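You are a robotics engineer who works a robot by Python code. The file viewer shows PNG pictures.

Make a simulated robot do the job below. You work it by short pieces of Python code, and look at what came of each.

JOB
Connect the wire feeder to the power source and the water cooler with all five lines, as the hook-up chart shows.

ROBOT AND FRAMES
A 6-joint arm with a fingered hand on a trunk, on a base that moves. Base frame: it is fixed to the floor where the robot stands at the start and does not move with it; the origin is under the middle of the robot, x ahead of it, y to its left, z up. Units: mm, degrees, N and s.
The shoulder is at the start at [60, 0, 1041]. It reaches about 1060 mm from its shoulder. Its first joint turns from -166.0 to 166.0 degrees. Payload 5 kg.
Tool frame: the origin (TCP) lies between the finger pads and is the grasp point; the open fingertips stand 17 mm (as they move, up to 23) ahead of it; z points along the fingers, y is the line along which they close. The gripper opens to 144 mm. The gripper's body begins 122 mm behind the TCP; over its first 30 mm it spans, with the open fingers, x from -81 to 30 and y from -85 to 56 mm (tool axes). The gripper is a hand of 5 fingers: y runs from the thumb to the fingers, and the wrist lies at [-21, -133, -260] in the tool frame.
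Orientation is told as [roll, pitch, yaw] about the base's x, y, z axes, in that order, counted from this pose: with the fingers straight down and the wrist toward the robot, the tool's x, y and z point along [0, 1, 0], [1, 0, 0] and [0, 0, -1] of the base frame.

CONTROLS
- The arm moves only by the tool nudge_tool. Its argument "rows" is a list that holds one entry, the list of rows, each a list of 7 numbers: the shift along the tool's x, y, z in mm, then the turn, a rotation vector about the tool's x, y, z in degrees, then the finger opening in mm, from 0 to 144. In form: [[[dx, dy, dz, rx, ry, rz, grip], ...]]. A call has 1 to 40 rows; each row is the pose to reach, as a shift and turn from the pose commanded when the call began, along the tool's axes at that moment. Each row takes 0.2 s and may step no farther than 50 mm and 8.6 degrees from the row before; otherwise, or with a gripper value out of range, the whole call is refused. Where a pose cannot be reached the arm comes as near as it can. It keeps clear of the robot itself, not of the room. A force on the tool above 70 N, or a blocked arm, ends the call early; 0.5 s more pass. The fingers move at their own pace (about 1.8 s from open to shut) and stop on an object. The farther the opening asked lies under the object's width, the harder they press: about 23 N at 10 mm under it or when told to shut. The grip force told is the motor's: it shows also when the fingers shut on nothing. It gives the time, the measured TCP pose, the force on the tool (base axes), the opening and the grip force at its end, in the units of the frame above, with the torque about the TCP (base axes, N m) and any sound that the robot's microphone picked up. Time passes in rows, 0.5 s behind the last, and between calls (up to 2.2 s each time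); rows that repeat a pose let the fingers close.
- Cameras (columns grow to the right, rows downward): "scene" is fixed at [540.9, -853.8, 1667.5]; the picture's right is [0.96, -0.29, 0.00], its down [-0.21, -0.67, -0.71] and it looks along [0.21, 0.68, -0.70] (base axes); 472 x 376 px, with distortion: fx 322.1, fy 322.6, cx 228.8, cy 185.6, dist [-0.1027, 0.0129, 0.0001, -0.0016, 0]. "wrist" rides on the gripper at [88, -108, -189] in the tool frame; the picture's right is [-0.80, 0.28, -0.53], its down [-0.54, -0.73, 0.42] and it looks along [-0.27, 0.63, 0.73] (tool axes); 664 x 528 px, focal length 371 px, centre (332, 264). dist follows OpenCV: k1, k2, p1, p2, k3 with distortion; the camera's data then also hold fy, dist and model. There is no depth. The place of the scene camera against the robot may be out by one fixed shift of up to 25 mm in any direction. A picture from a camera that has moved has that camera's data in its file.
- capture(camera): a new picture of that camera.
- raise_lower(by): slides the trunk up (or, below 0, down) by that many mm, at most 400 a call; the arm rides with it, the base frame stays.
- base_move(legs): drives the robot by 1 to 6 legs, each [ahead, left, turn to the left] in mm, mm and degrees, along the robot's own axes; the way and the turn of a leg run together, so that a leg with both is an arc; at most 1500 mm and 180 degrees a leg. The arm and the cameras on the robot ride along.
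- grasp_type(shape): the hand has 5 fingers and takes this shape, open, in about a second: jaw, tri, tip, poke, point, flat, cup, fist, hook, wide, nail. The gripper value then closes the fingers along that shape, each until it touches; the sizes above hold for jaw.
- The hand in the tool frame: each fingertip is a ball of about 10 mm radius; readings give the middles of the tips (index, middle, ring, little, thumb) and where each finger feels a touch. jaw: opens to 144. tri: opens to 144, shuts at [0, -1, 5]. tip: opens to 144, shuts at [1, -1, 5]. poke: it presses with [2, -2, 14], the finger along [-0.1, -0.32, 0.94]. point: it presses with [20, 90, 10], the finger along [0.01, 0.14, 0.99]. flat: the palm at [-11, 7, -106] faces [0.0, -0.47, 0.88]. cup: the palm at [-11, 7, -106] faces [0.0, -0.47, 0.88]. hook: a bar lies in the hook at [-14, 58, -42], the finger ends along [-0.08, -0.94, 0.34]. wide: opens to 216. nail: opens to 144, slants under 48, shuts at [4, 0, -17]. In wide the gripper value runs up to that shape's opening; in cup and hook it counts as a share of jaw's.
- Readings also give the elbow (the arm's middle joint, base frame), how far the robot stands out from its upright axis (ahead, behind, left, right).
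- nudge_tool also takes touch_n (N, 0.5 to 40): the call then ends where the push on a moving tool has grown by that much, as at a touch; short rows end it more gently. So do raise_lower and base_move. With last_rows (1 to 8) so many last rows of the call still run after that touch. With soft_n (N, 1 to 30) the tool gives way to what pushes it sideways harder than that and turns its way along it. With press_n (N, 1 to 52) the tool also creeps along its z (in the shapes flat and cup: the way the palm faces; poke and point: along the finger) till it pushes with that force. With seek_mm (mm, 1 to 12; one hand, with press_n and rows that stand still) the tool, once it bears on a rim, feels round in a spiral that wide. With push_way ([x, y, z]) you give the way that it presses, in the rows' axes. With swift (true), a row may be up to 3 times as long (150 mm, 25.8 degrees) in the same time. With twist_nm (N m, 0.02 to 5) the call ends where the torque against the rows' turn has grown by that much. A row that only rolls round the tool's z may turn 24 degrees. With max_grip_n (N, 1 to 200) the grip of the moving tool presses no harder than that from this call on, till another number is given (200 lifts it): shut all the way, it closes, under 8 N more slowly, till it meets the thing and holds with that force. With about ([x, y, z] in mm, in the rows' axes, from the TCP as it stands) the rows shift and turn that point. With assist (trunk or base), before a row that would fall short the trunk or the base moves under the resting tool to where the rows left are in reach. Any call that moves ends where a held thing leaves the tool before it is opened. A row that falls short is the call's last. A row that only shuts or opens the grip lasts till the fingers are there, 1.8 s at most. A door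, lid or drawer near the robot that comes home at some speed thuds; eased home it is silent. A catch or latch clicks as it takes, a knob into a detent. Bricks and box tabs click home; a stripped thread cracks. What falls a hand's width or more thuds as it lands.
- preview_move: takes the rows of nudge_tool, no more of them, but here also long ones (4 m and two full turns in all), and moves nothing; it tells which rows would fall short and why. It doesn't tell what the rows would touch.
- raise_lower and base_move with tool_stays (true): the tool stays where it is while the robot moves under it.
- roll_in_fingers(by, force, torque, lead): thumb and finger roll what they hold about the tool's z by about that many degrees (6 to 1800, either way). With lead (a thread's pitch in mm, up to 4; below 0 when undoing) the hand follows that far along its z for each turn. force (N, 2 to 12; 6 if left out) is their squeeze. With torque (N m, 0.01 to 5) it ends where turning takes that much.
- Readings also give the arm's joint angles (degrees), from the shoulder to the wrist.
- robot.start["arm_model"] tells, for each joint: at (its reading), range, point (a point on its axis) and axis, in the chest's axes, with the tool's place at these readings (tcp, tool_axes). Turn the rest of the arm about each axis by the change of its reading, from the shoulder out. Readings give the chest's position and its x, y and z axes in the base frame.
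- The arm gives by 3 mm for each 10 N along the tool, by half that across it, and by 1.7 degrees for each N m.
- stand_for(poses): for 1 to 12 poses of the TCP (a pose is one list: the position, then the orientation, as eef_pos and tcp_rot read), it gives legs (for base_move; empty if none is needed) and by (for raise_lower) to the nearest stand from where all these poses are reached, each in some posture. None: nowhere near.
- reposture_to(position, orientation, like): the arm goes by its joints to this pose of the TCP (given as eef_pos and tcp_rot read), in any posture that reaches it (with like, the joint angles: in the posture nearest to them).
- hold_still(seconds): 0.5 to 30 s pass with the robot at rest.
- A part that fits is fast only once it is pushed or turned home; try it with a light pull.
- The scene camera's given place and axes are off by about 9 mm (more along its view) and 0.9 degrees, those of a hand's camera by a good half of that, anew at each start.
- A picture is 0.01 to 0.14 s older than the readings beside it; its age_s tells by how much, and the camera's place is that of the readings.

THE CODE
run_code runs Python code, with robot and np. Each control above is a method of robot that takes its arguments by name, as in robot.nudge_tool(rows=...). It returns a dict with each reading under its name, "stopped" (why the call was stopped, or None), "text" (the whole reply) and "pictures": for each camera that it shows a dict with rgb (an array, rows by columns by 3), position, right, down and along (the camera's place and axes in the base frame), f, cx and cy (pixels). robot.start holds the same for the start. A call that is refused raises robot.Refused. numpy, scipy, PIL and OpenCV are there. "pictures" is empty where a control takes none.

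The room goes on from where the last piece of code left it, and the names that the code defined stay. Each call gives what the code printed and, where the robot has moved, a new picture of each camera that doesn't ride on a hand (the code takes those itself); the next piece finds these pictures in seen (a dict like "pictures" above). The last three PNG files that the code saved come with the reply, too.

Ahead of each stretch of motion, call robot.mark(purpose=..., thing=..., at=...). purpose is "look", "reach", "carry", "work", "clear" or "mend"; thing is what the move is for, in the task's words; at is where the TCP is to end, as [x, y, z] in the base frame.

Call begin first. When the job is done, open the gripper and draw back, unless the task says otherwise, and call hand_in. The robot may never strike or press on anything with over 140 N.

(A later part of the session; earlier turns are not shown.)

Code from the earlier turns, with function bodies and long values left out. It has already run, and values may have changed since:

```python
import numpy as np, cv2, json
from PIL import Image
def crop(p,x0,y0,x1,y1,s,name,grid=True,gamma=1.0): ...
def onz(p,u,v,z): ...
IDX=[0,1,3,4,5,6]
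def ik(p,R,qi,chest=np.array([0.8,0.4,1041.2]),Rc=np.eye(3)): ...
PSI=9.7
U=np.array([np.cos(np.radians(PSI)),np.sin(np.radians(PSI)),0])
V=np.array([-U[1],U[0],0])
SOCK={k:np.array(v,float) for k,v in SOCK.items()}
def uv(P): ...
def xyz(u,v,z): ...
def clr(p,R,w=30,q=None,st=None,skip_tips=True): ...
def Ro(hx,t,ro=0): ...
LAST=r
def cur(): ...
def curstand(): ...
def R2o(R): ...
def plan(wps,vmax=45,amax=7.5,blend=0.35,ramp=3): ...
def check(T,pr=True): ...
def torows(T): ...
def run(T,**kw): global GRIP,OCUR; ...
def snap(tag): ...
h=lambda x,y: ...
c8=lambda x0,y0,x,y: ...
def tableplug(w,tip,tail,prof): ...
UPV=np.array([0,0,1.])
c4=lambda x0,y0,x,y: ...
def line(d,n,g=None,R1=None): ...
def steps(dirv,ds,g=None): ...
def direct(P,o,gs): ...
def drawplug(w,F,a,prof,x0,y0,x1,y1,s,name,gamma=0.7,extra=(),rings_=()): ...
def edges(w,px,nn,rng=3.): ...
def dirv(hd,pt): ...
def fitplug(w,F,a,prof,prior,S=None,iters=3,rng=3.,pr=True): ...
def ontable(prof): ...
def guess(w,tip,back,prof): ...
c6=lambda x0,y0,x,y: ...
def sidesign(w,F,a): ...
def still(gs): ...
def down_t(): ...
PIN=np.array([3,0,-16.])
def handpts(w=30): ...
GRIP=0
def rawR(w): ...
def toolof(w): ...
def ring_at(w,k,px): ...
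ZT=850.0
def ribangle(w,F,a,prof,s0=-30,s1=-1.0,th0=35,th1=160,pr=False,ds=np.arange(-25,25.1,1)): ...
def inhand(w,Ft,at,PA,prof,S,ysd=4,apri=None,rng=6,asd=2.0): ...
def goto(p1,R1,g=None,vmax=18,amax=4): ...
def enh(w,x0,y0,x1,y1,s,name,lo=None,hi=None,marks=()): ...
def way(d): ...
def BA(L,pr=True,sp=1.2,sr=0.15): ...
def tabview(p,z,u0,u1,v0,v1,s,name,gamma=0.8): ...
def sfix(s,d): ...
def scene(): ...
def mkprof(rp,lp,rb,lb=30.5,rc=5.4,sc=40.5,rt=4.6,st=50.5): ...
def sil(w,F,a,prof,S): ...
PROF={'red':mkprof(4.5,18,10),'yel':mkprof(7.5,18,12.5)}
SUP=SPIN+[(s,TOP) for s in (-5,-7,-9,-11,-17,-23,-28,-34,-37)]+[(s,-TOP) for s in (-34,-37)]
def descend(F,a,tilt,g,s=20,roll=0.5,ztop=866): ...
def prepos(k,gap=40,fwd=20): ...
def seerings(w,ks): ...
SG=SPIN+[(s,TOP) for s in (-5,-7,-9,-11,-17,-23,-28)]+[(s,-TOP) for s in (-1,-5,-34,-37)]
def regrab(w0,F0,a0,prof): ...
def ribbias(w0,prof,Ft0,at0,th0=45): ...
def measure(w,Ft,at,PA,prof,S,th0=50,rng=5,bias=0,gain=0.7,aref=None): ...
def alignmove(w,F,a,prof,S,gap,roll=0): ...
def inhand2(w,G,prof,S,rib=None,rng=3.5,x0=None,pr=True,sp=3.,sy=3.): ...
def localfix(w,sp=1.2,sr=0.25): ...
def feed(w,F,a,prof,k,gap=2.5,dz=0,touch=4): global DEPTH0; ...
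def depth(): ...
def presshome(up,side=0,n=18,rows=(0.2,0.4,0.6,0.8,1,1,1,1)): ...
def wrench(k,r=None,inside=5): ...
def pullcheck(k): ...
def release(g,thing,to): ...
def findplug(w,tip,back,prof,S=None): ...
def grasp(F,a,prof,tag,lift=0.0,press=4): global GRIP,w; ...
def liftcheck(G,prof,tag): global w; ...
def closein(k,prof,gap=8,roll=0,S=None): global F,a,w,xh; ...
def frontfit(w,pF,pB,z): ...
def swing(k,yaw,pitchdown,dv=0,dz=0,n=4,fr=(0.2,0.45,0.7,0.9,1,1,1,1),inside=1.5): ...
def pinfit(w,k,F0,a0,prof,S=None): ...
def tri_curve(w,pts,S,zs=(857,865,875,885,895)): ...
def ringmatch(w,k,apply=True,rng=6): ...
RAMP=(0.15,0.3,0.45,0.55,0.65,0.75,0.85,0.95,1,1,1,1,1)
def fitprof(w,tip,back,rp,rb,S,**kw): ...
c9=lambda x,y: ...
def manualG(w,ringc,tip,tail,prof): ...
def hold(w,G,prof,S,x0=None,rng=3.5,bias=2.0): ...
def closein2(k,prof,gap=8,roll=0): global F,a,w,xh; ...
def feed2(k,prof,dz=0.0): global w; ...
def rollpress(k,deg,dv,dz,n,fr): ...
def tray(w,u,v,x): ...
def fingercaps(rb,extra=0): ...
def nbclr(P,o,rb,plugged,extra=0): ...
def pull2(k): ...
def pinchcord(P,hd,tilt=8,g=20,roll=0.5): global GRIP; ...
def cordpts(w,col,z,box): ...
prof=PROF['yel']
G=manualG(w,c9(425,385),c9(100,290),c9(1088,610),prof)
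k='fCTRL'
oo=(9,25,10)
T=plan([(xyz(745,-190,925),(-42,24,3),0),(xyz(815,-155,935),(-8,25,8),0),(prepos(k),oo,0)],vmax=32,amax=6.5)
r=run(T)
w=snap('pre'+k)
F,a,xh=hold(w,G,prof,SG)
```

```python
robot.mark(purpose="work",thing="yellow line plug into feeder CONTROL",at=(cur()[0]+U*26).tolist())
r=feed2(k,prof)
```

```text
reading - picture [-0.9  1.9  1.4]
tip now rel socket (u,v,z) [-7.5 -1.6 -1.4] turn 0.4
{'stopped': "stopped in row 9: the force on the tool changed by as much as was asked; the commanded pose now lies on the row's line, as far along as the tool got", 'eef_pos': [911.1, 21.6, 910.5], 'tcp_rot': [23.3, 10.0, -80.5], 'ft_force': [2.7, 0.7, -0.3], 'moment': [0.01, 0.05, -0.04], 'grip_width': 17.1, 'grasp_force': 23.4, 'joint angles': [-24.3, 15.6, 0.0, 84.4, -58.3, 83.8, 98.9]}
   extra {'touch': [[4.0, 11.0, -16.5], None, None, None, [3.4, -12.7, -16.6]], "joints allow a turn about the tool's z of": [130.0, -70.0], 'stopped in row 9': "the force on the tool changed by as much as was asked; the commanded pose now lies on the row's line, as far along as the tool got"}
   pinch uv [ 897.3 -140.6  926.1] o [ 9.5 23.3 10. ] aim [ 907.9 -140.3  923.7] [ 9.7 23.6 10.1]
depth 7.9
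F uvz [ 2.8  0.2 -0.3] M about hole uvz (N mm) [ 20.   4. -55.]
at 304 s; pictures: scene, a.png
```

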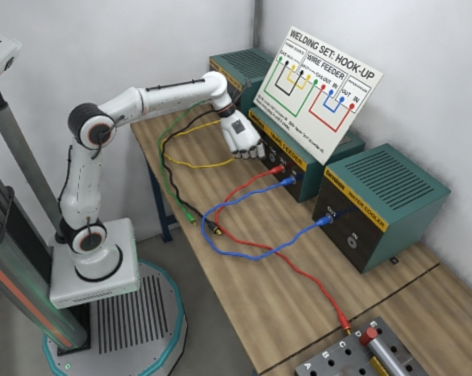

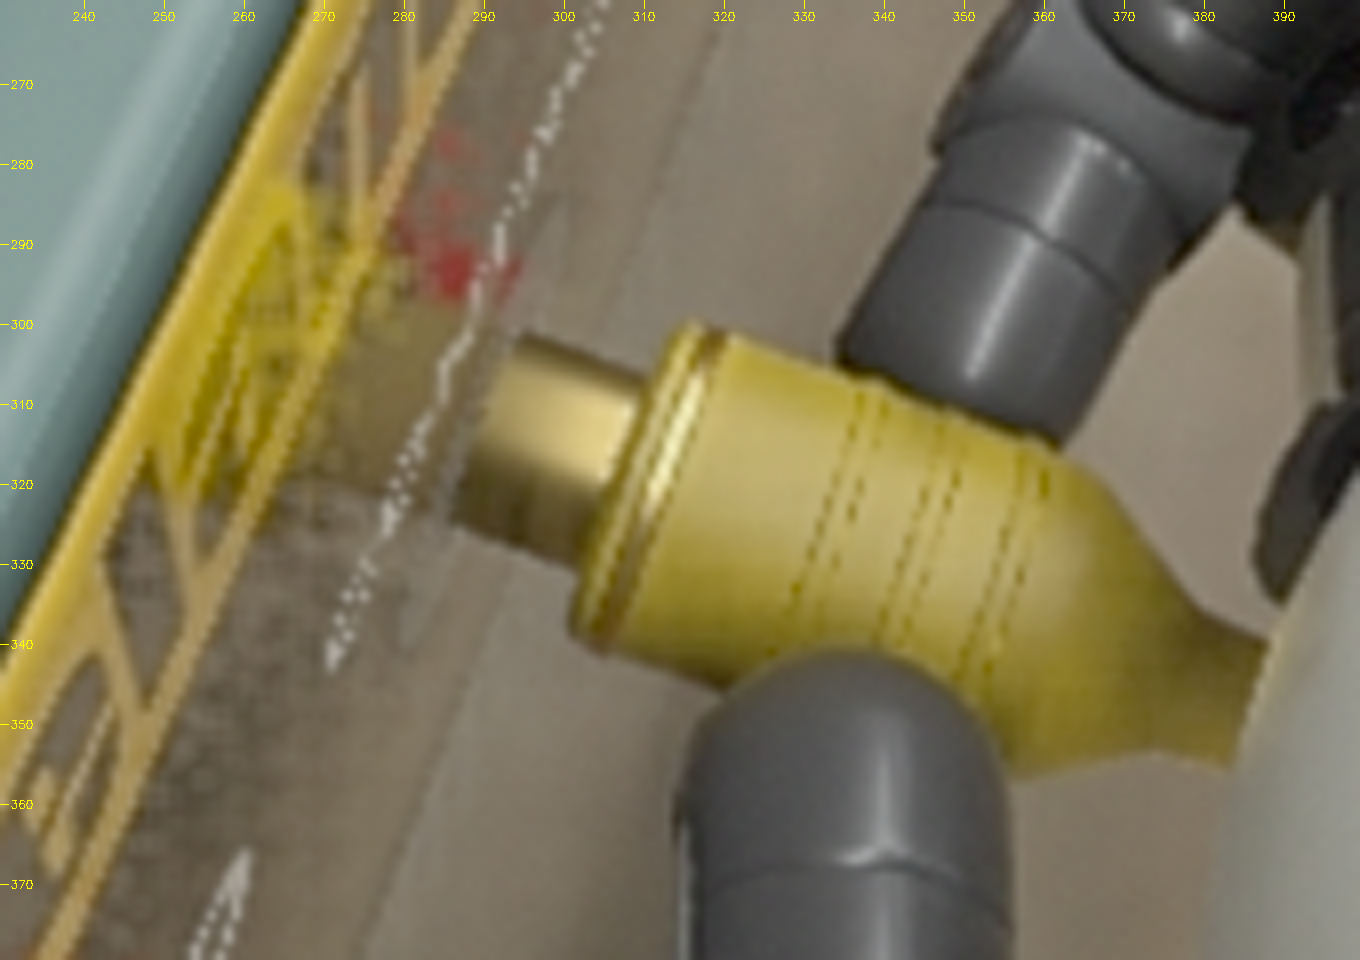

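```python
r=presshome(2.5,1.2,n=22,rows=RAMP[:12]); wrench(k); w=snap('home'+k); crop(w,230,260,400,380,8,'a.png',gamma=0.6)
if r.get('heard')=='snap' and uv(np.array(r['ft_force']))[0]<-16:
    r=pull2(k); w=snap('pull'+k); crop(w,230,260,400,380,8,'b.png',gamma=0.6)
S=scene(); tabview(S,857,500,960,-850,400,1.2,'c.png')
```

```text
{'stopped': None, 'eef_pos': [924.4, 25.0, 909.9], 'tcp_rot': [23.8, 9.9, -80.5], 'ft_force': [-16.9, -5.7, -1.2], 'moment': [0.11, -0.27, -0.19], 'grip_width': 17.5, 'grasp_force': 22.9, 'joint angles': [-24.0, 17.9, 0.0, 81.2, -58.5, 84.3, 98.4]}
   extra {'mean force': [-16.81, -5.84, -2.0], 'touch': [[3.8, 11.6, -16.3], None, None, None, [0.3, -11.9, -17.7]], "joints allow a turn about the tool's z of": [80.0, -70.0], 'heard': 'snap'}
moved [13.7  1.  -0.6] force uvz [-17.6  -2.7  -1.2] depth 21.5 heard snap
F uvz [-17.6  -2.7  -1.2] M about hole uvz (N mm) [ 24. -91. -70.]
{'stopped': None, 'eef_pos': [922.2, 25.0, 911.1], 'tcp_rot': [23.6, 9.8, -80.0], 'ft_force': [6.4, -0.2, -1.8], 'moment': [-0.04, 0.14, 0.0], 'grip_width': 16.4, 'grasp_force': 22.8, 'joint angles': [-24.1, 17.1, 0.0, 82.2, -58.5, 84.0, 98.1]}
   extra {'mean force': [6.13, -0.11, -1.39], 'touch': [[3.8, 11.8, -15.4], None, None, None, [1.8, -12.1, -16.8]], "joints allow a turn about the tool's z of": [130.0, -70.0]}
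   pinch uv [ 908.7 -139.1  926.7] o [10.  23.6  9.8] aim [ 901.6 -139.8  925.3] [ 9.5 23.8  9.9]
pull: moved [-2.2  0.4  1.2] mean force uvz [ 6.  -1.2 -1.4] heard None
at 308 s; pictures: scene, a.png, b.png, c.png
```

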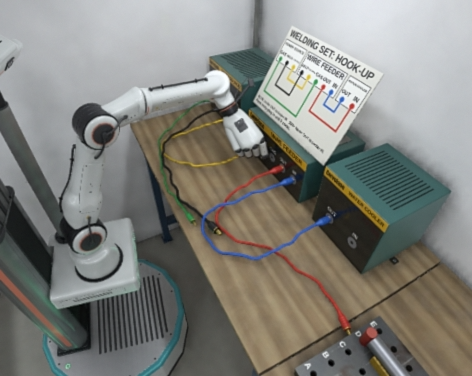

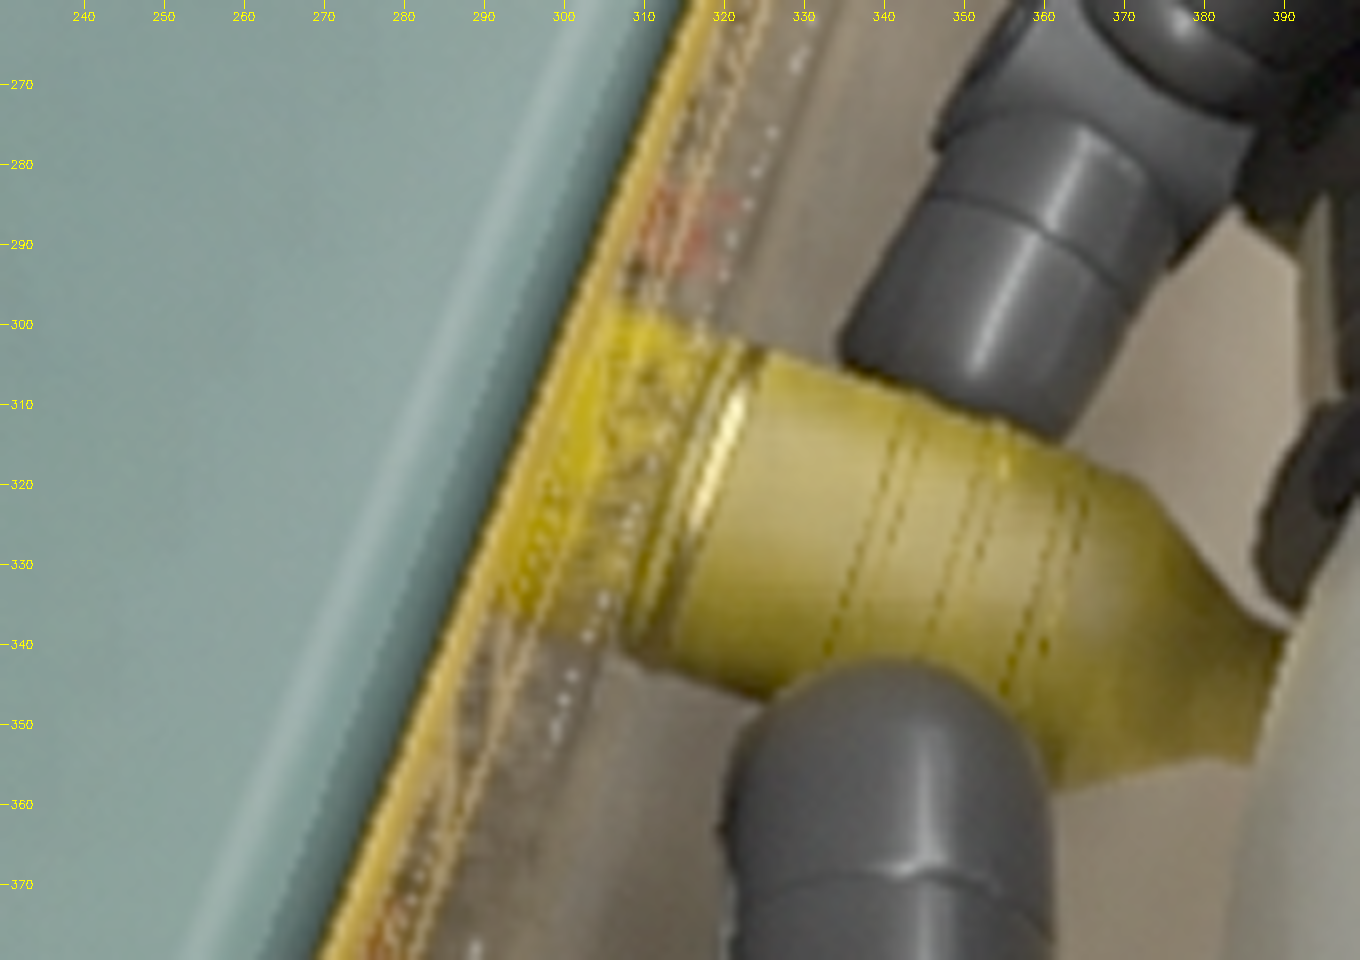

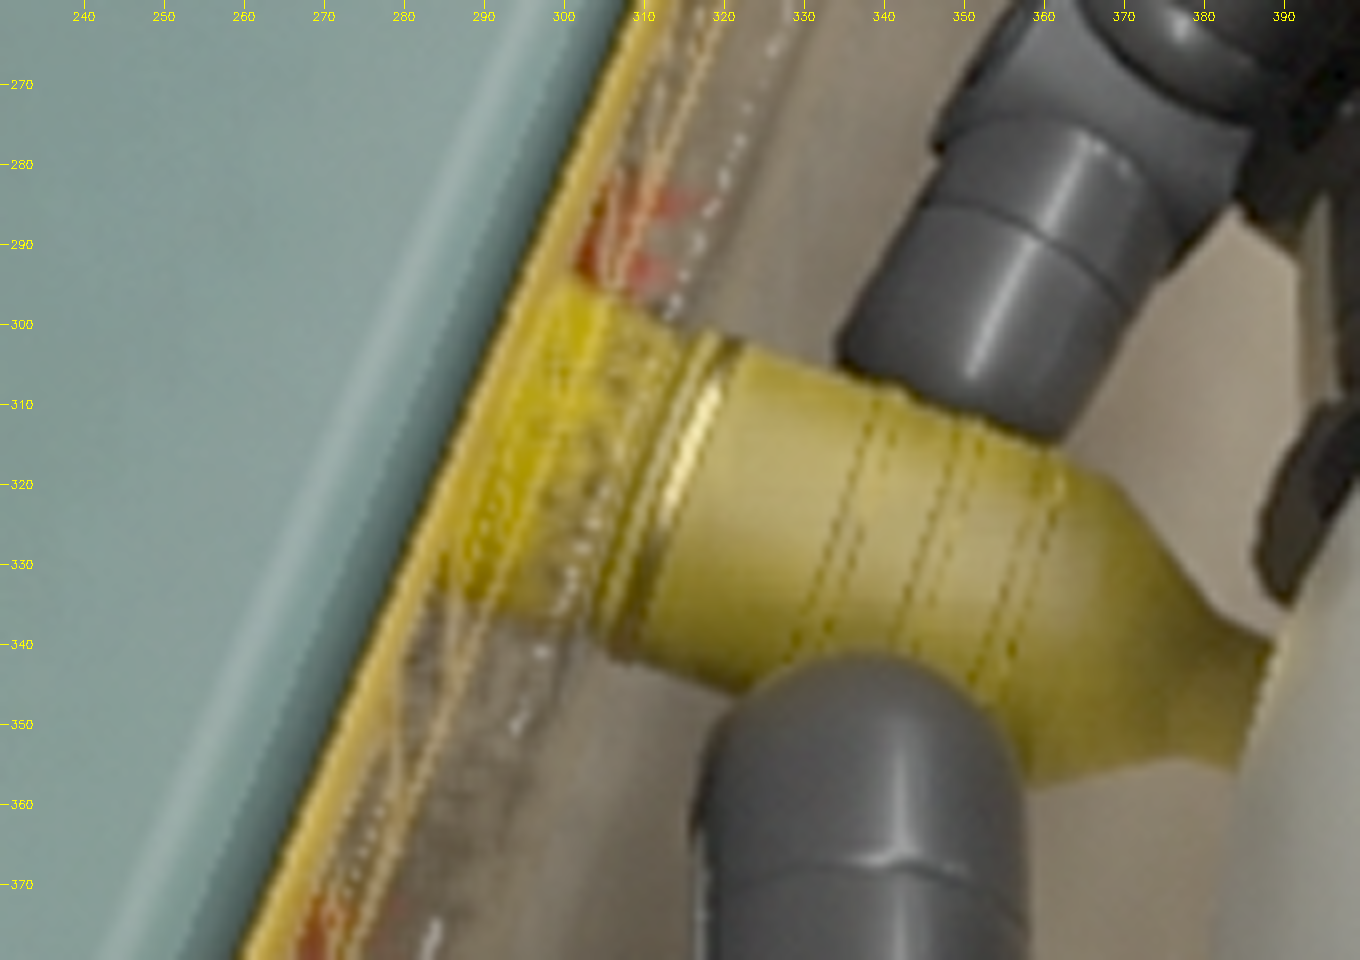

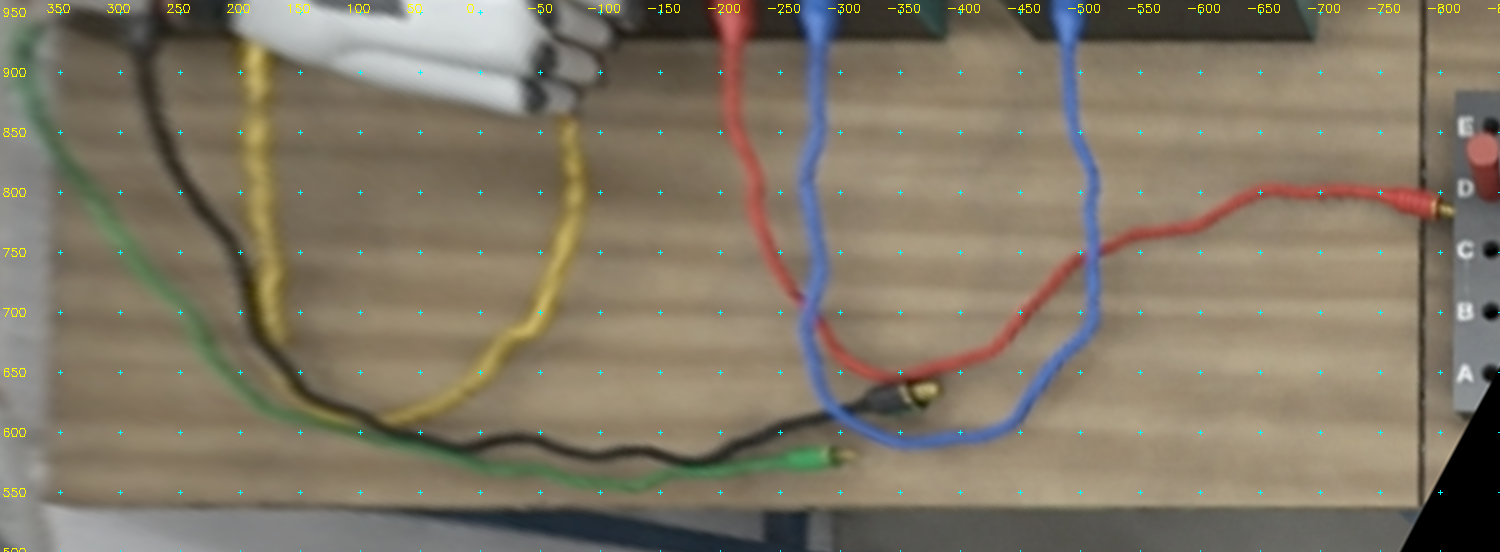

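```python
st=curstand(); seed=np.array([-20,18,0,90,-80,140,120.])
for P,os_ in (((582,-125,861),((-80,8,0),(-80,20,0),(-72,20,0))),((582,-125,905),((-80,8,0),(-80,20,0),(-72,20,0),(-72,20,5))),((620,-5,880),((-85,20,0),(-70,20,0),(-60,20,0),(-60,20,8))),((620,-5,930),((-60,20,0),(-50,20,8))),((618,-228,908),((-78,30,0),(-78,30,-4))),((618,-228,862),((-78,30,0),(-78,30,-4))),((577,-275,905),((-78,28,0),)),((577,-275,861),((-78,28,0),))):
    for o in os_:
        Rr=Ro(*o); pp=xyz(*P)-Rr@PIN; q,e=ik(pp,Rr,seed,**st); print(P,o,np.round(q[IDX]),round(e,1))
```

```text
(582, -125, 861) (-80, 8, 0) [-24.   7. 104. -49. 136. 145.] 0.0
(582, -125, 861) (-80, 20, 0) [-29.   9. 103. -57. 139. 152.] 0.0
(582, -125, 861) (-72, 20, 0) [-32.   8. 105. -60. 138. 148.] 0.0
(582, -125, 905) (-80, 8, 0) [-24.   5. 100. -59. 149. 136.] 0.0
(582, -125, 905) (-80, 20, 0) [-29.   8.  99. -68. 152. 142.] 0.0
(582, -125, 905) (-72, 20, 0) [-32.   6. 101. -70. 150. 138.] 0.0
(582, -125, 905) (-72, 20, 5) [-32.   3. 103. -64. 142. 146.] 0.0
(620, -5, 880) (-85, 20, 0) [-38.  22.  83. -60. 155. 154.] 0.0
(620, -5, 880) (-70, 20, 0) [-42.  21.  85. -67. 154. 143.] 0.0
(620, -5, 880) (-60, 20, 0) [-45.  19.  88. -70. 151. 138.] 0.0
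(620, -5, 880) (-60, 20, 8) [-46.  14.  93. -59. 136. 152.] 0.0
(620, -5, 930) (-60, 20, 0) [-45.  16.  85. -82. 164. 126.] 10.9
(620, -5, 930) (-50, 20, 8) [-48.  10.  90. -71. 146. 137.] 0.0
(618, -228, 908) (-78, 30, 0) [-21.  10.  98. -81. 150. 136.] 0.0
(618, -228, 908) (-78, 30, -4) [-21.  13.  96. -88. 158. 128.] 0.0
(618, -228, 862) (-78, 30, 0) [-21.  13. 102. -71. 138. 148.] 0.0
(618, -228, 862) (-78, 30, -4) [-21.  15. 100. -75. 144. 142.] 0.0
(577, -275, 905) (-78, 28, 0) [-16.   3. 107. -77. 143. 137.] 0.0
(577, -275, 861) (-78, 28, 0) [-16.   5. 111. -69. 132. 147.] 0.0
at 308 s; pictures: none, as the robot has not moved
```

```python
p,R=cur(); robot.mark(purpose="clear",thing="yellow plug at feeder CONTROL",at=(p-R[:,2]*45).tolist())
r=run(steps(V,[0],g=40))
p,R=cur(); Pn=p+R@PIN; o=R2o(R)
T=plan([(Pn-R[:,2]*60-U*8,(o[0],23,10),40),(xyz(700,-140,975),(-38,16,6),24),(xyz(584,-122,900),(-76,12,1),17)]); check(T)
robot.mark(purpose="reach",thing="black line (cord)",at=T[-1][0].tolist())
r=run(T); w=snap('aboveBlkCord2'); tabview(w,854.5,525,665,-330,-50,4.5,'a.png'); crop(w,0,0,664,528,2,'b.png',gamma=0.7)
```

```text
{'stopped': None, 'eef_pos': [923.0, 24.5, 909.6], 'tcp_rot': [23.7, 9.8, -80.1], 'ft_force': [0.2, 0.9, 0.0], 'moment': [-0.02, -0.01, 0.0], 'grip_width': 39.5, 'grasp_force': 0.0, 'joint angles': [-24.1, 17.3, 0.0, 81.9, -58.5, 84.0, 98.2]}
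   extra {'mean force': [0.46, -0.42, 0.19], "joints allow a turn about the tool's z of": [130.0, -70.0]}
   pinch uv [ 909.4 -139.8  925.2] o [ 9.9 23.7  9.8] aim [ 908.7 -139.1  926.7] [10.  23.6  9.8]
rows 15 maxstep 9 err 0.0 q5min 85 clear (20.0, 'feeder', 1) qend [-27.   6. 100. -60. 146. 138.]
{'stopped': None, 'eef_pos': [593.9, -18.4, 885.6], 'tcp_rot': [11.8, 1.0, -166.2], 'ft_force': [0.7, -0.2, 0.5], 'moment': [0.04, -0.01, 0.03], 'grip_width': 18.1, 'grasp_force': 0.2, 'joint angles': [-27.2, 4.9, 0.0, 100.5, -60.5, 146.6, 138.0]}
   extra {"joints allow a turn about the tool's z of": [30.0, -150.0]}
   pinch uv [ 581.3 -121.5  901.9] o [-76.2  11.8   1. ] aim [ 584. -122.  900.] [-76.  12.   1.]
at 315 s; pictures: scene, a.png, b.png
```

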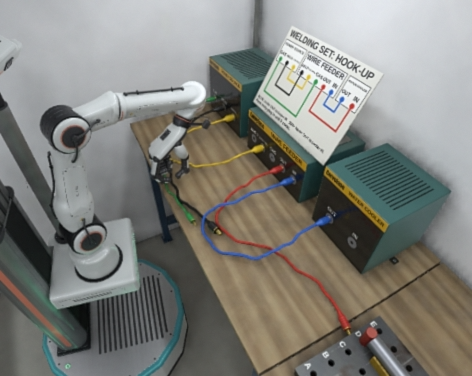

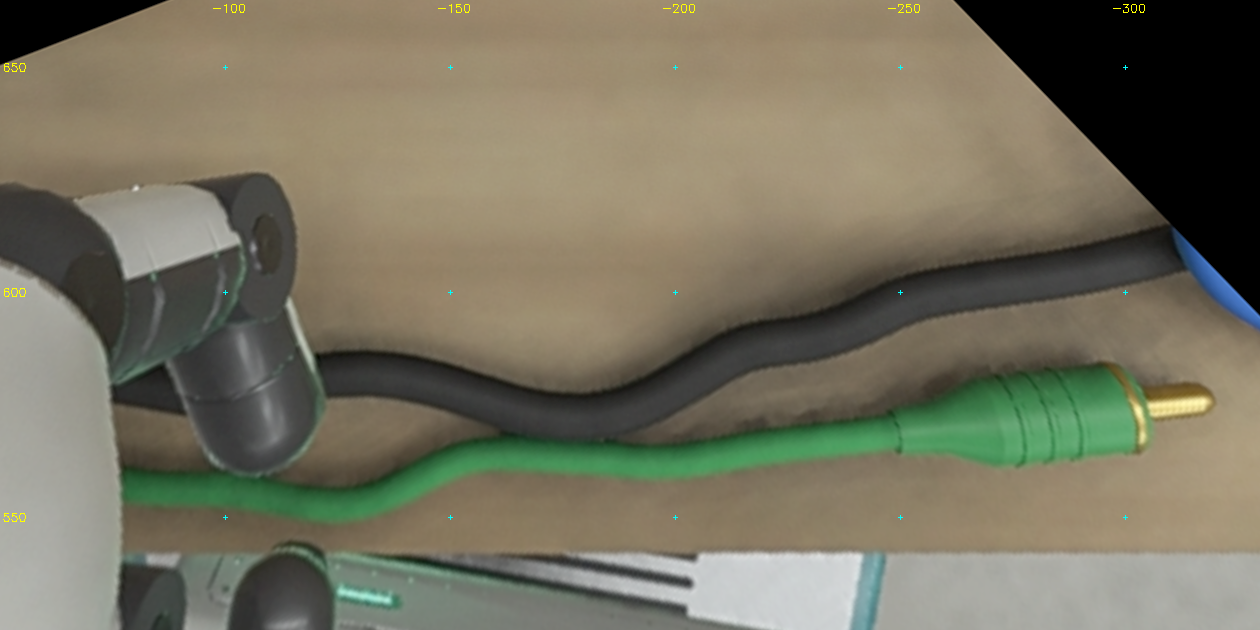

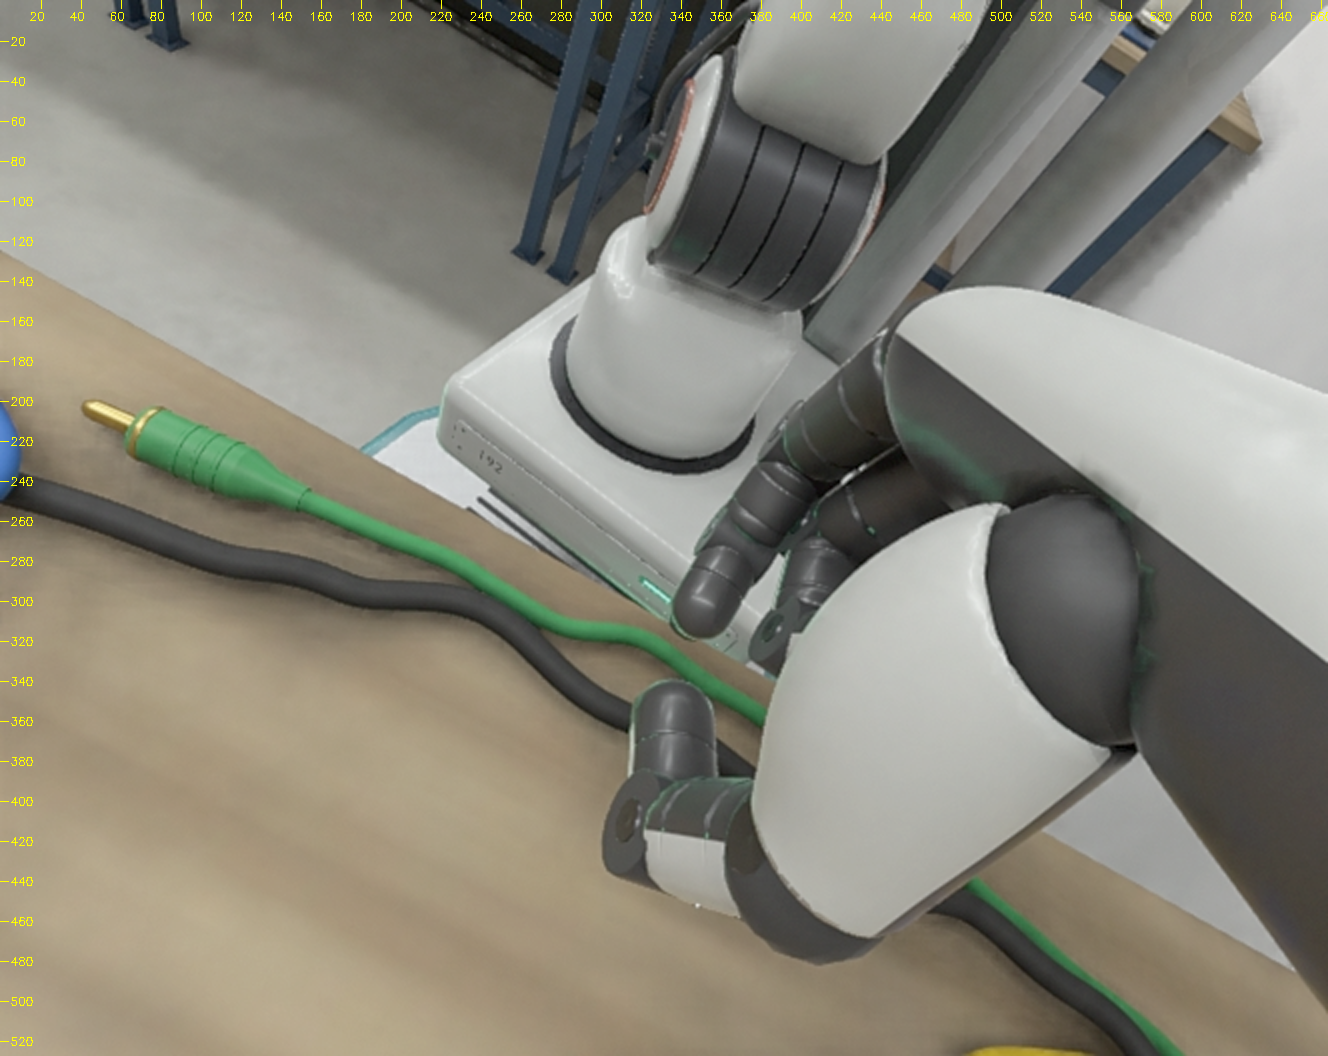

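```python
r=pinchcord(xyz(584,-126,854.5),-79,tilt=12,g=17,roll=0); w=snap('pinchBlk'); crop(w,200,240,440,420,5,'a.png',gamma=0.6)
T=plan([(xyz(600,-121,875),(-78,12,1),0),(xyz(636,-92,890),(-76,13,3),0),(xyz(642,0,880),(-68,14,5),0)],vmax=24,amax=5); check(T)
print(robot.preview_move(rows=[torows(T)])['text'][:100])
```

```text
rows 5 maxstep 2 err 0.0 q5min 138 clear (13.0, 'table', 1) qend [-25.   8. 103. -54. 138. 145.]
{'stopped': None, 'eef_pos': [599.0, -22.1, 849.9], 'tcp_rot': [12.2, 0.2, -168.8], 'ft_force': [-0.1, 1.0, -1.3], 'moment': [0.02, -0.03, 0.0], 'grip_width': 18.1, 'grasp_force': 0.1, 'joint angles': [-25.6, 7.6, 0.0, 102.7, -53.8, 138.5, 145.5]}
   extra {"joints allow a turn about the tool's z of": [20.0, -150.0]}
   pinch uv [ 585.9 -125.9  866.2] o [-78.8  12.2   0.2] aim [ 586.3 -127.2  866. ] [-79.  12.   0.]
{'stopped': "stopped in row 6: the force on the tool changed by as much as was asked; the commanded pose now lies on the row's line, as far along as the tool got", 'eef_pos': [598.8, -22.2, 845.9], 'tcp_rot': [12.0, -0.2, -168.9], 'ft_force': [-0.7, 1.4, 2.4], 'moment': [-0.02, 0.04, -0.04], 'grip_width': 17.6, 'grasp_force': 0.1, 'joint angles': [-25.4, 8.0, 0.0, 102.9, -53.3, 138.2, 145.5]}
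   extra {"joints allow a turn about the tool's z of": [20.0, -150.0], 'stopped in row 6': "the force on the tool changed by as much as was asked; the commanded pose now lies on the row's line, as far along as the tool got"}
   pinch uv [ 585.8 -126.   862.2] o [-78.9  12.   -0.2] aim [ 585.9 -125.9  853.6] [-78.8  12.2   0.2]
{'stopped': None, 'eef_pos': [598.5, -22.4, 845.5], 'tcp_rot': [12.1, -0.1, -169.0], 'ft_force': [0.1, -0.5, 3.7], 'moment': [0.02, 0.03, -0.04], 'grip_width': 0.1, 'grasp_force': 9.8, 'joint angles': [-25.4, 7.9, 0.0, 103.0, -53.1, 137.8, 145.9]}
   extra {'mean force': [-0.52, 0.41, 3.85], "joints allow a turn about the tool's z of": [20.0, -150.0]}
[[5.5, 9.8, -14.7], [-12.4, -5.9, -81.7], [-35.7, -9.2, -91.0], [-51.9, -7.9, -98.6], [3.3, -12.6, -17.5]]
rows 9 maxstep 4 err 0.0 q5min 138 clear (14.0, 'table', 1) qend [-40.  19.  85. -57. 143. 147.]
every row is in reach
fingertips at the last pose, as now bent (base frame): [[624.0, 106.0, 877.0],
at 320 s; pictures: scene, a.png
```

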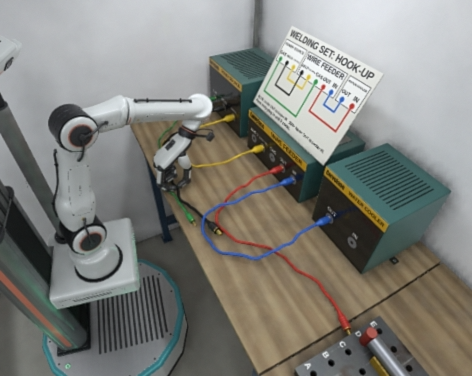

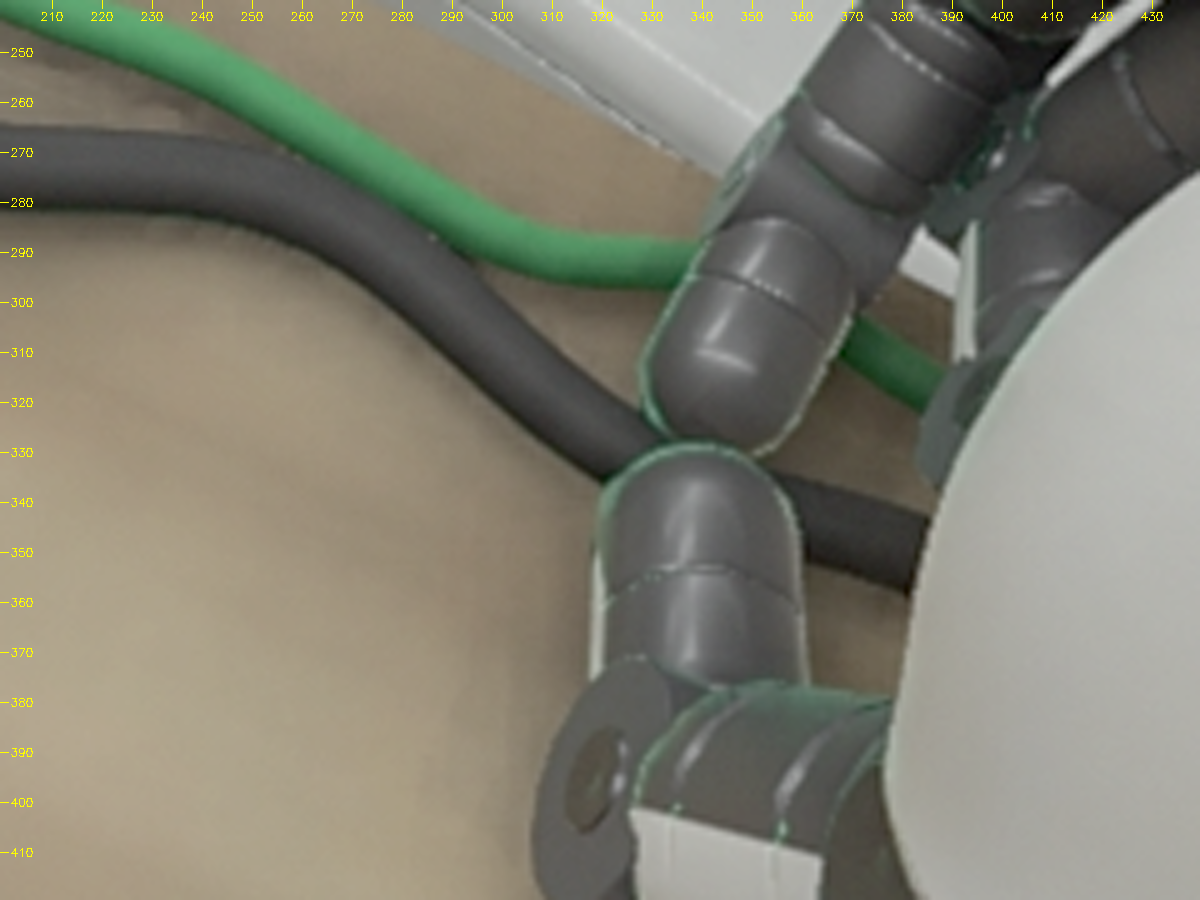

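```python
import inspect
check(T)
print(robot.preview_move(rows=[torows(T)])['text'][:300])
robot.mark(purpose="work",thing="black line (draw its free plug clear of the blue line)",at=[float(x) for x in T[-1][0]])
r=run(T)
S=scene(); tabview(S,857,500,960,-550,300,1.4,'t.png')
w=snap('blkdrag'); Image.fromarray(w['rgb']).save('w.png')
```

```text
rows 9 maxstep 4 err 0.0 q5min 138 clear (14.0, 'table', 1) qend [-40.  19.  85. -57. 143. 147.]
every row is in reach
fingertips at the last pose, as now bent (base frame): [[624.0, 106.0, 877.0], [621.0, 140.0, 939.0], [615.0, 165.0, 943.0], [607.0, 180.0, 946.0], [644.0, 117.0, 881.0]]
{'stopped': None, 'eef_pos': [633.9, 111.9, 862.7], 'tcp_rot': [13.7, 5.3, -157.7], 'ft_force': [-1.1, -0.7, 0.1], 'moment': [0.0, 0.02, -0.02], 'grip_width': 0.0, 'grasp_force': 9.8, 'joint angles': [-40.3, 18.7, 0.0, 85.3, -56.6, 142.2, 147.3]}
   extra {"joints allow a turn about the tool's z of": [20.0, -320.0]}
   pinch uv [642.    0.  878.9] o [-67.7  13.7   5.3] aim [642.   0. 880.] [-68.  14.   5.]
at 322 s; pictures: scene, t.png, w.png
```

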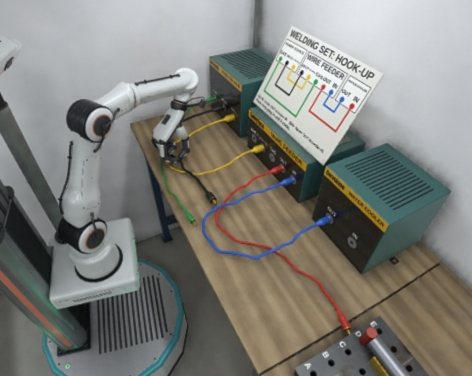

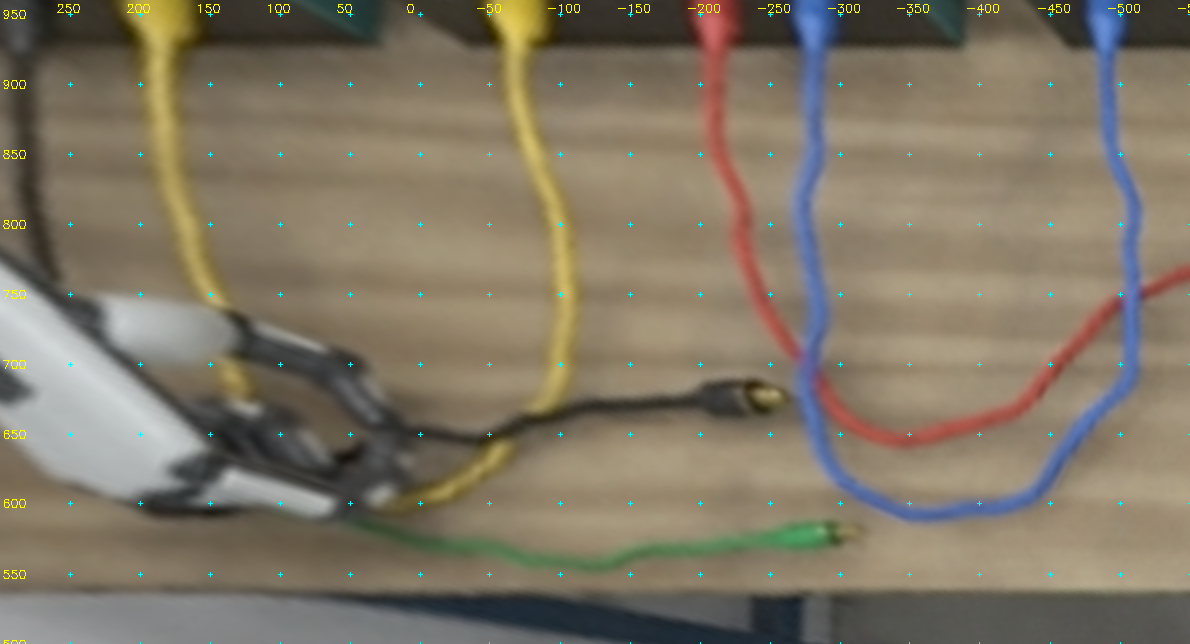

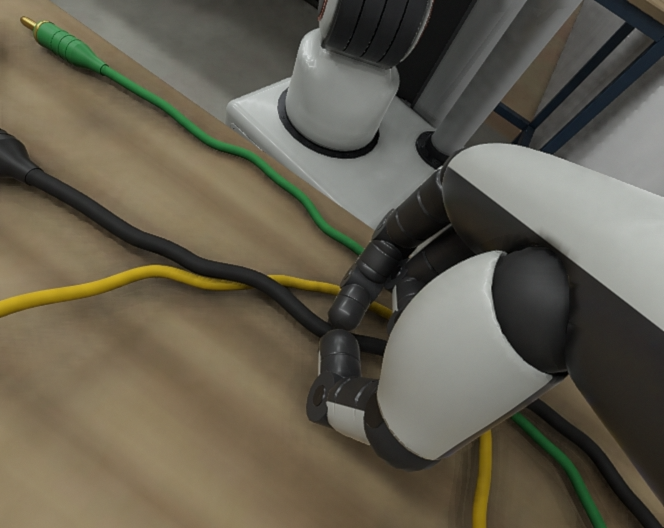

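```python
for s_ in (21,23):
  for tilt in (28,31,34):
    for roll in (-5,0,5,10):
        P=SOCK['fWELD']-U*s_; o=(PSI if abs(PSI)>1 else np.degrees(PSI),tilt,roll); R=Ro(*o)
        print(s_,tilt,roll,nbclr(P,o,12.5,{'fCTRL':'yel'}),nbclr(P,o,12.5,{'fCTRL':'yel'},extra=4),clr(P-R@PIN,R,25))
```

```text
21 28 -5 {'fCTRL': (8.2, 'index1.2')} {'fCTRL': (5.3, 'index1.2')} (1.0, 'PS', 20)
21 28 0 {'fCTRL': (4.4, 'index1.3')} {'fCTRL': (1.8, 'index1.2')} (4.0, 'PS', 20)
21 28 5 {'fCTRL': (0.4, 'index1.5')} {'fCTRL': (-2.3, 'index1.3')} (13.0, 'PS', 20)
21 28 10 {'fCTRL': (-3.9, 'index1.5')} {'fCTRL': (-6.7, 'index1.5')} (14.0, 'feeder', 1)
21 31 -5 {'fCTRL': (8.0, 'index1.2')} {'fCTRL': (5.1, 'index1.2')} (11.0, 'PS', 20)
21 31 0 {'fCTRL': (4.2, 'index1.3')} {'fCTRL': (1.5, 'index1.3')} (13.0, 'PS', 20)
21 31 5 {'fCTRL': (0.1, 'index1.5')} {'fCTRL': (-2.5, 'index1.3')} (14.0, 'feeder', 1)
21 31 10 {'fCTRL': (-4.1, 'index1.5')} {'fCTRL': (-7.0, 'index1.5')} (14.0, 'feeder', 1)
21 34 -5 {'fCTRL': (7.8, 'index1.2')} {'fCTRL': (4.9, 'index1.2')} (15.0, 'feeder', 1)
21 34 0 {'fCTRL': (3.9, 'index1.3')} {'fCTRL': (1.2, 'index1.3')} (15.0, 'feeder', 1)
21 34 5 {'fCTRL': (-0.2, 'index1.5')} {'fCTRL': (-2.8, 'index1.3')} (15.0, 'feeder', 1)
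21 34 10 {'fCTRL': (-4.3, 'index1.5')} {'fCTRL': (-7.1, 'index1.5')} (15.0, 'feeder', 1)
23 28 -5 {'fCTRL': (8.2, 'index1.2')} {'fCTRL': (5.3, 'index1.2')} (3.0, 'PS', 20)
23 28 0 {'fCTRL': (4.4, 'index1.3')} {'fCTRL': (1.8, 'index1.2')} (6.0, 'PS', 20)
23 28 5 {'fCTRL': (0.4, 'index1.5')} {'fCTRL': (-2.3, 'index1.3')} (15.0, 'PS', 20)
23 28 10 {'fCTRL': (-3.8, 'index1.5')} {'fCTRL': (-6.5, 'index1.5')} (16.0, 'feeder', 1)
23 31 -5 {'fCTRL': (8.0, 'index1.2')} {'fCTRL': (5.1, 'index1.2')} (13.0, 'PS', 20)
23 31 0 {'fCTRL': (4.2, 'index1.3')} {'fCTRL': (1.5, 'index1.3')} (15.0, 'PS', 20)
23 31 5 {'fCTRL': (0.3, 'index1.5')} {'fCTRL': (-2.5, 'index1.3')} (16.0, 'feeder', 1)
23 31 10 {'fCTRL': (-3.8, 'index1.5')} {'fCTRL': (-6.4, 'index1.5')} (16.0, 'feeder', 1)
23 34 -5 {'fCTRL': (7.8, 'index1.2')} {'fCTRL': (4.9, 'index1.2')} (17.0, 'feeder', 1)
23 34 0 {'fCTRL': (4.0, 'index1.3')} {'fCTRL': (1.3, 'index1.3')} (17.0, 'feeder', 1)
23 34 5 {'fCTRL': (0.2, 'index1.5')} {'fCTRL': (-2.6, 'index1.3')} (17.0, 'feeder', 1)
23 34 10 {'fCTRL': (-3.7, 'index1.5')} {'fCTRL': (-6.3, 'index1.5')} (17.0, 'feeder', 1)
at 322 s; pictures: none, as the robot has not moved
```

```python
g_=GRIP; GRIP=55
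for tilt in (31,):
    T=plan([(xyz(645,-10,915),(-64,20,6),55),(xyz(668,-150,925),(-74,28,3),42),(xyz(676,-219,907),(-80,tilt,0.5),38)])
    check(T); print(robot.preview_move(rows=[torows(T)])['text'][:200])
GRIP=g_
```

```text
rows 8 maxstep 9 err 0.0 q5min 145 clear (36.0, 'table', 5) qend [-21.  21.  85. -89. 159. 130.]
every row is in reach
fingertips at the last pose, as now bent (base frame): [[694.0, -102.0, 908.0], [698.0, -51.0, 957.0], [698.0, -26.0, 954.0], [696.0, -8.0, 951.0], [716.0, -96.0, 909.0]]
at 322 s; pictures: scene
```

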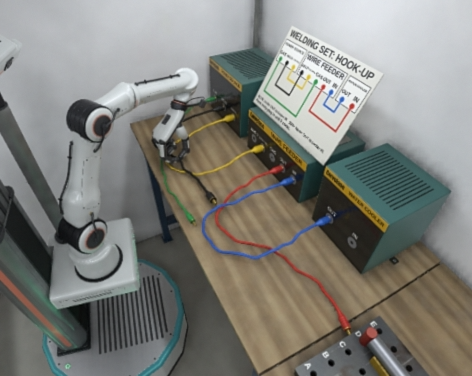

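```python
robot.mark(purpose="clear",thing="black line (let go of the cord)",at=[float(x) for x in cur()[0]])
r=run(steps(UPV,[-4],g=55),max_grip_n=200)
T=plan([(xyz(645,-10,915),(-64,20,6),55),(xyz(668,-150,925),(-74,28,3),42),(xyz(676,-219,907),(-80,31,0.5),38)])
check(T)
robot.mark(purpose="reach",thing="black line, free plug",at=[float(x) for x in T[-1][0]-UPV*45])
r=run(T)
w=snap('aboveblkR'); Image.fromarray(w['rgb']).save('w.png'); crop(w,230,280,400,420,8,'a.png',gamma=0.5)
```

```text
{'stopped': None, 'eef_pos': [634.7, 111.8, 858.8], 'tcp_rot': [13.9, 4.9, -157.8], 'ft_force': [-0.2, 0.2, 0.5], 'moment': [-0.02, -0.02, 0.0], 'grip_width': 34.3, 'grasp_force': 0.0, 'joint angles': [-40.4, 19.1, 0.0, 85.3, -56.7, 142.1, 147.5]}
   extra {"joints allow a turn about the tool's z of": [20.0, -200.0]}
   pinch uv [642.9  -0.1 875. ] o [-67.8  13.9   4.9] aim [642.    0.  874.9] [-67.7  13.7   5.3]
rows 8 maxstep 9 err 0.0 q5min 145 clear (34.0, 'table', 5) qend [-21.  21.  85. -89. 159. 130.]
{'stopped': None, 'eef_pos': [703.8, -105.6, 892.6], 'tcp_rot': [31.0, 0.5, -170.3], 'ft_force': [-0.5, 0.2, 0.2], 'moment': [0.02, -0.02, 0.01], 'grip_width': 36.2, 'grasp_force': 0.1, 'joint angles': [-20.6, 20.4, 0.0, 85.3, -89.2, 159.4, 129.4]}
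   extra {"joints allow a turn about the tool's z of": [30.0, -310.0]}
   pinch uv [ 674.4 -221.2  907.9] o [-80.3  31.    0.5] aim [ 676. -219.  907.] [-80.   31.    0.5]
at 325 s; pictures: scene, w.png, a.png
```

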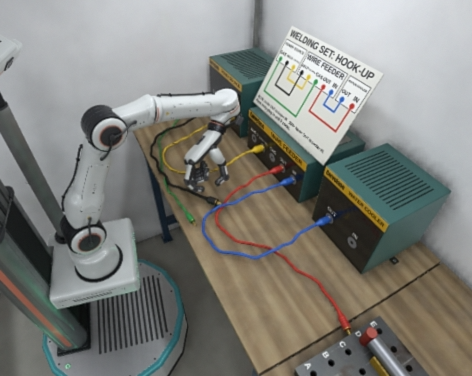

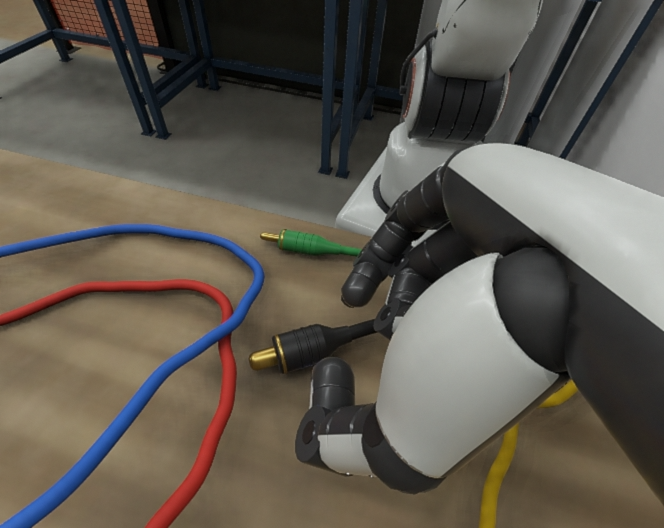

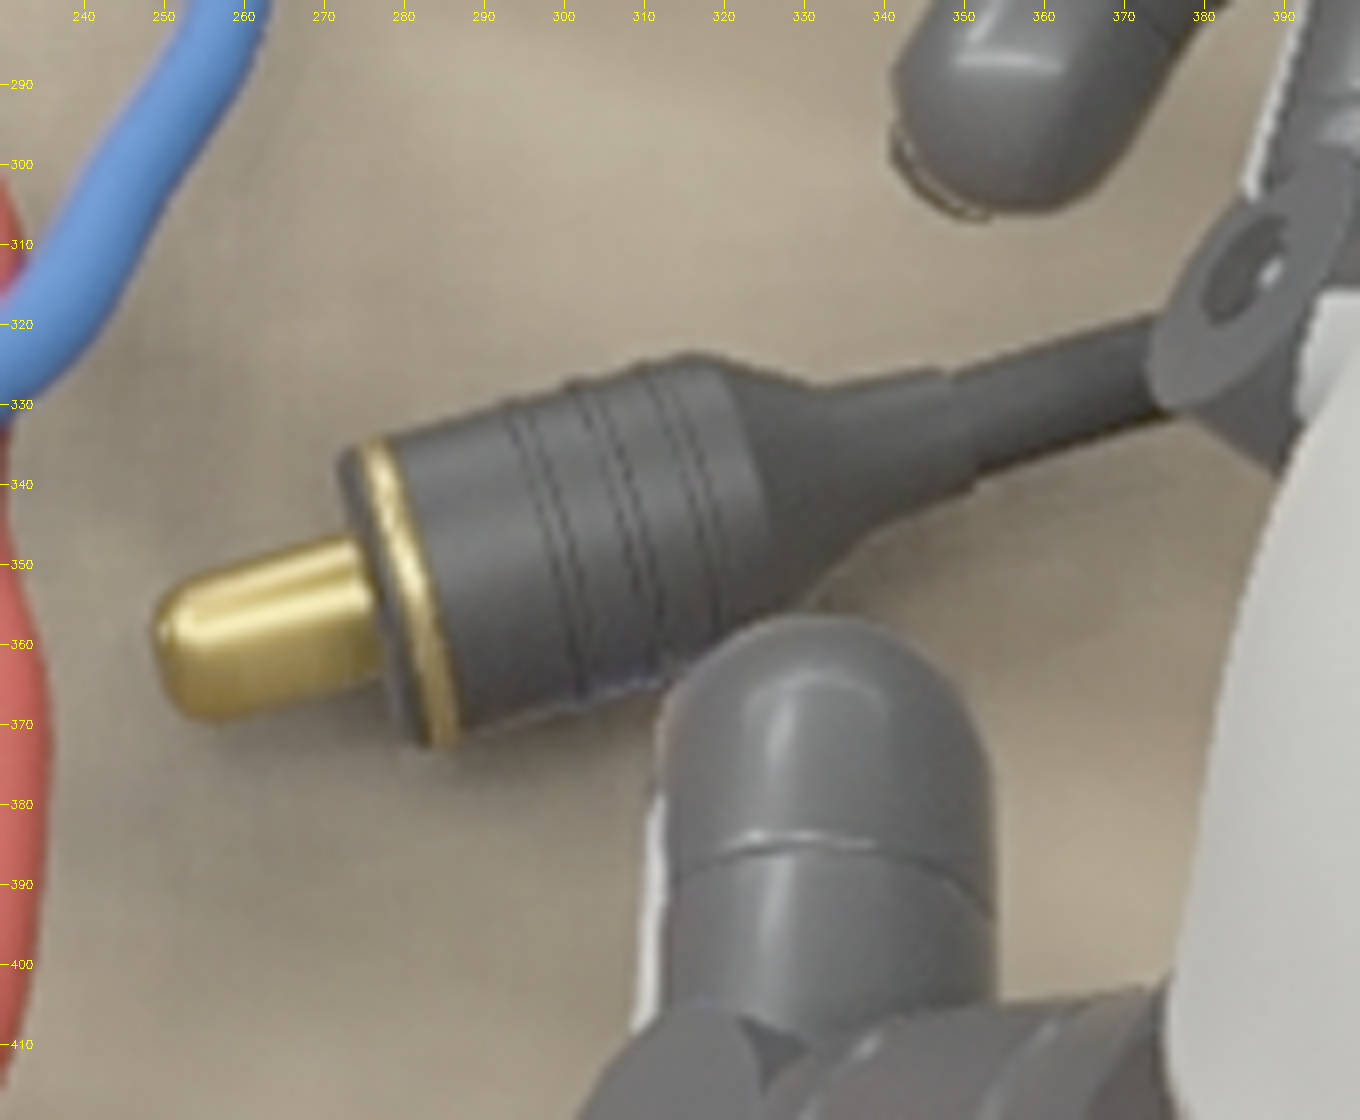

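```python
prof=PROF['blk']; z=ZT+12.5
c=lambda x,y:c8(230,280,x,y)
Rc_=onz(w,*c(408,595),z); a=onz(w,*c(152,650),z)-onz(w,*c(962,430),z); a/=np.linalg.norm(a); F=Rc_+2.8*a
print(uv(F),np.degrees(np.arctan2(a[1],a[0])), uv(onz(w,*c(152,650),z)),uv(onz(w,*c(962,430),z)))
drawplug(w,F,a,prof,230,280,400,420,8,'a.png',gamma=0.5)
try:
    F2,a2=fitplug(w,F,a,prof,ontable(prof),S=SUP,rng=2.5)
    print(uv(F2),np.degrees(np.arctan2(a2[1],a2[0])))
    drawplug(w,F2,a2,prof,230,280,400,420,8,'b.png',gamma=0.5)
except Exception as e: print(e)
```

```text
[ 680.3 -262.6  862.5] -45.715465255783 [ 689.5 -278.3  862.5] [ 650.  -220.2  862.5]
fit front [ 680.  -262.9  862.5] head -44.1 pitch -0.0 n 26 med res px 0.24
[ 680.  -262.9  862.5] -44.072180005263775
at 325 s; pictures: a.png, b.png
```

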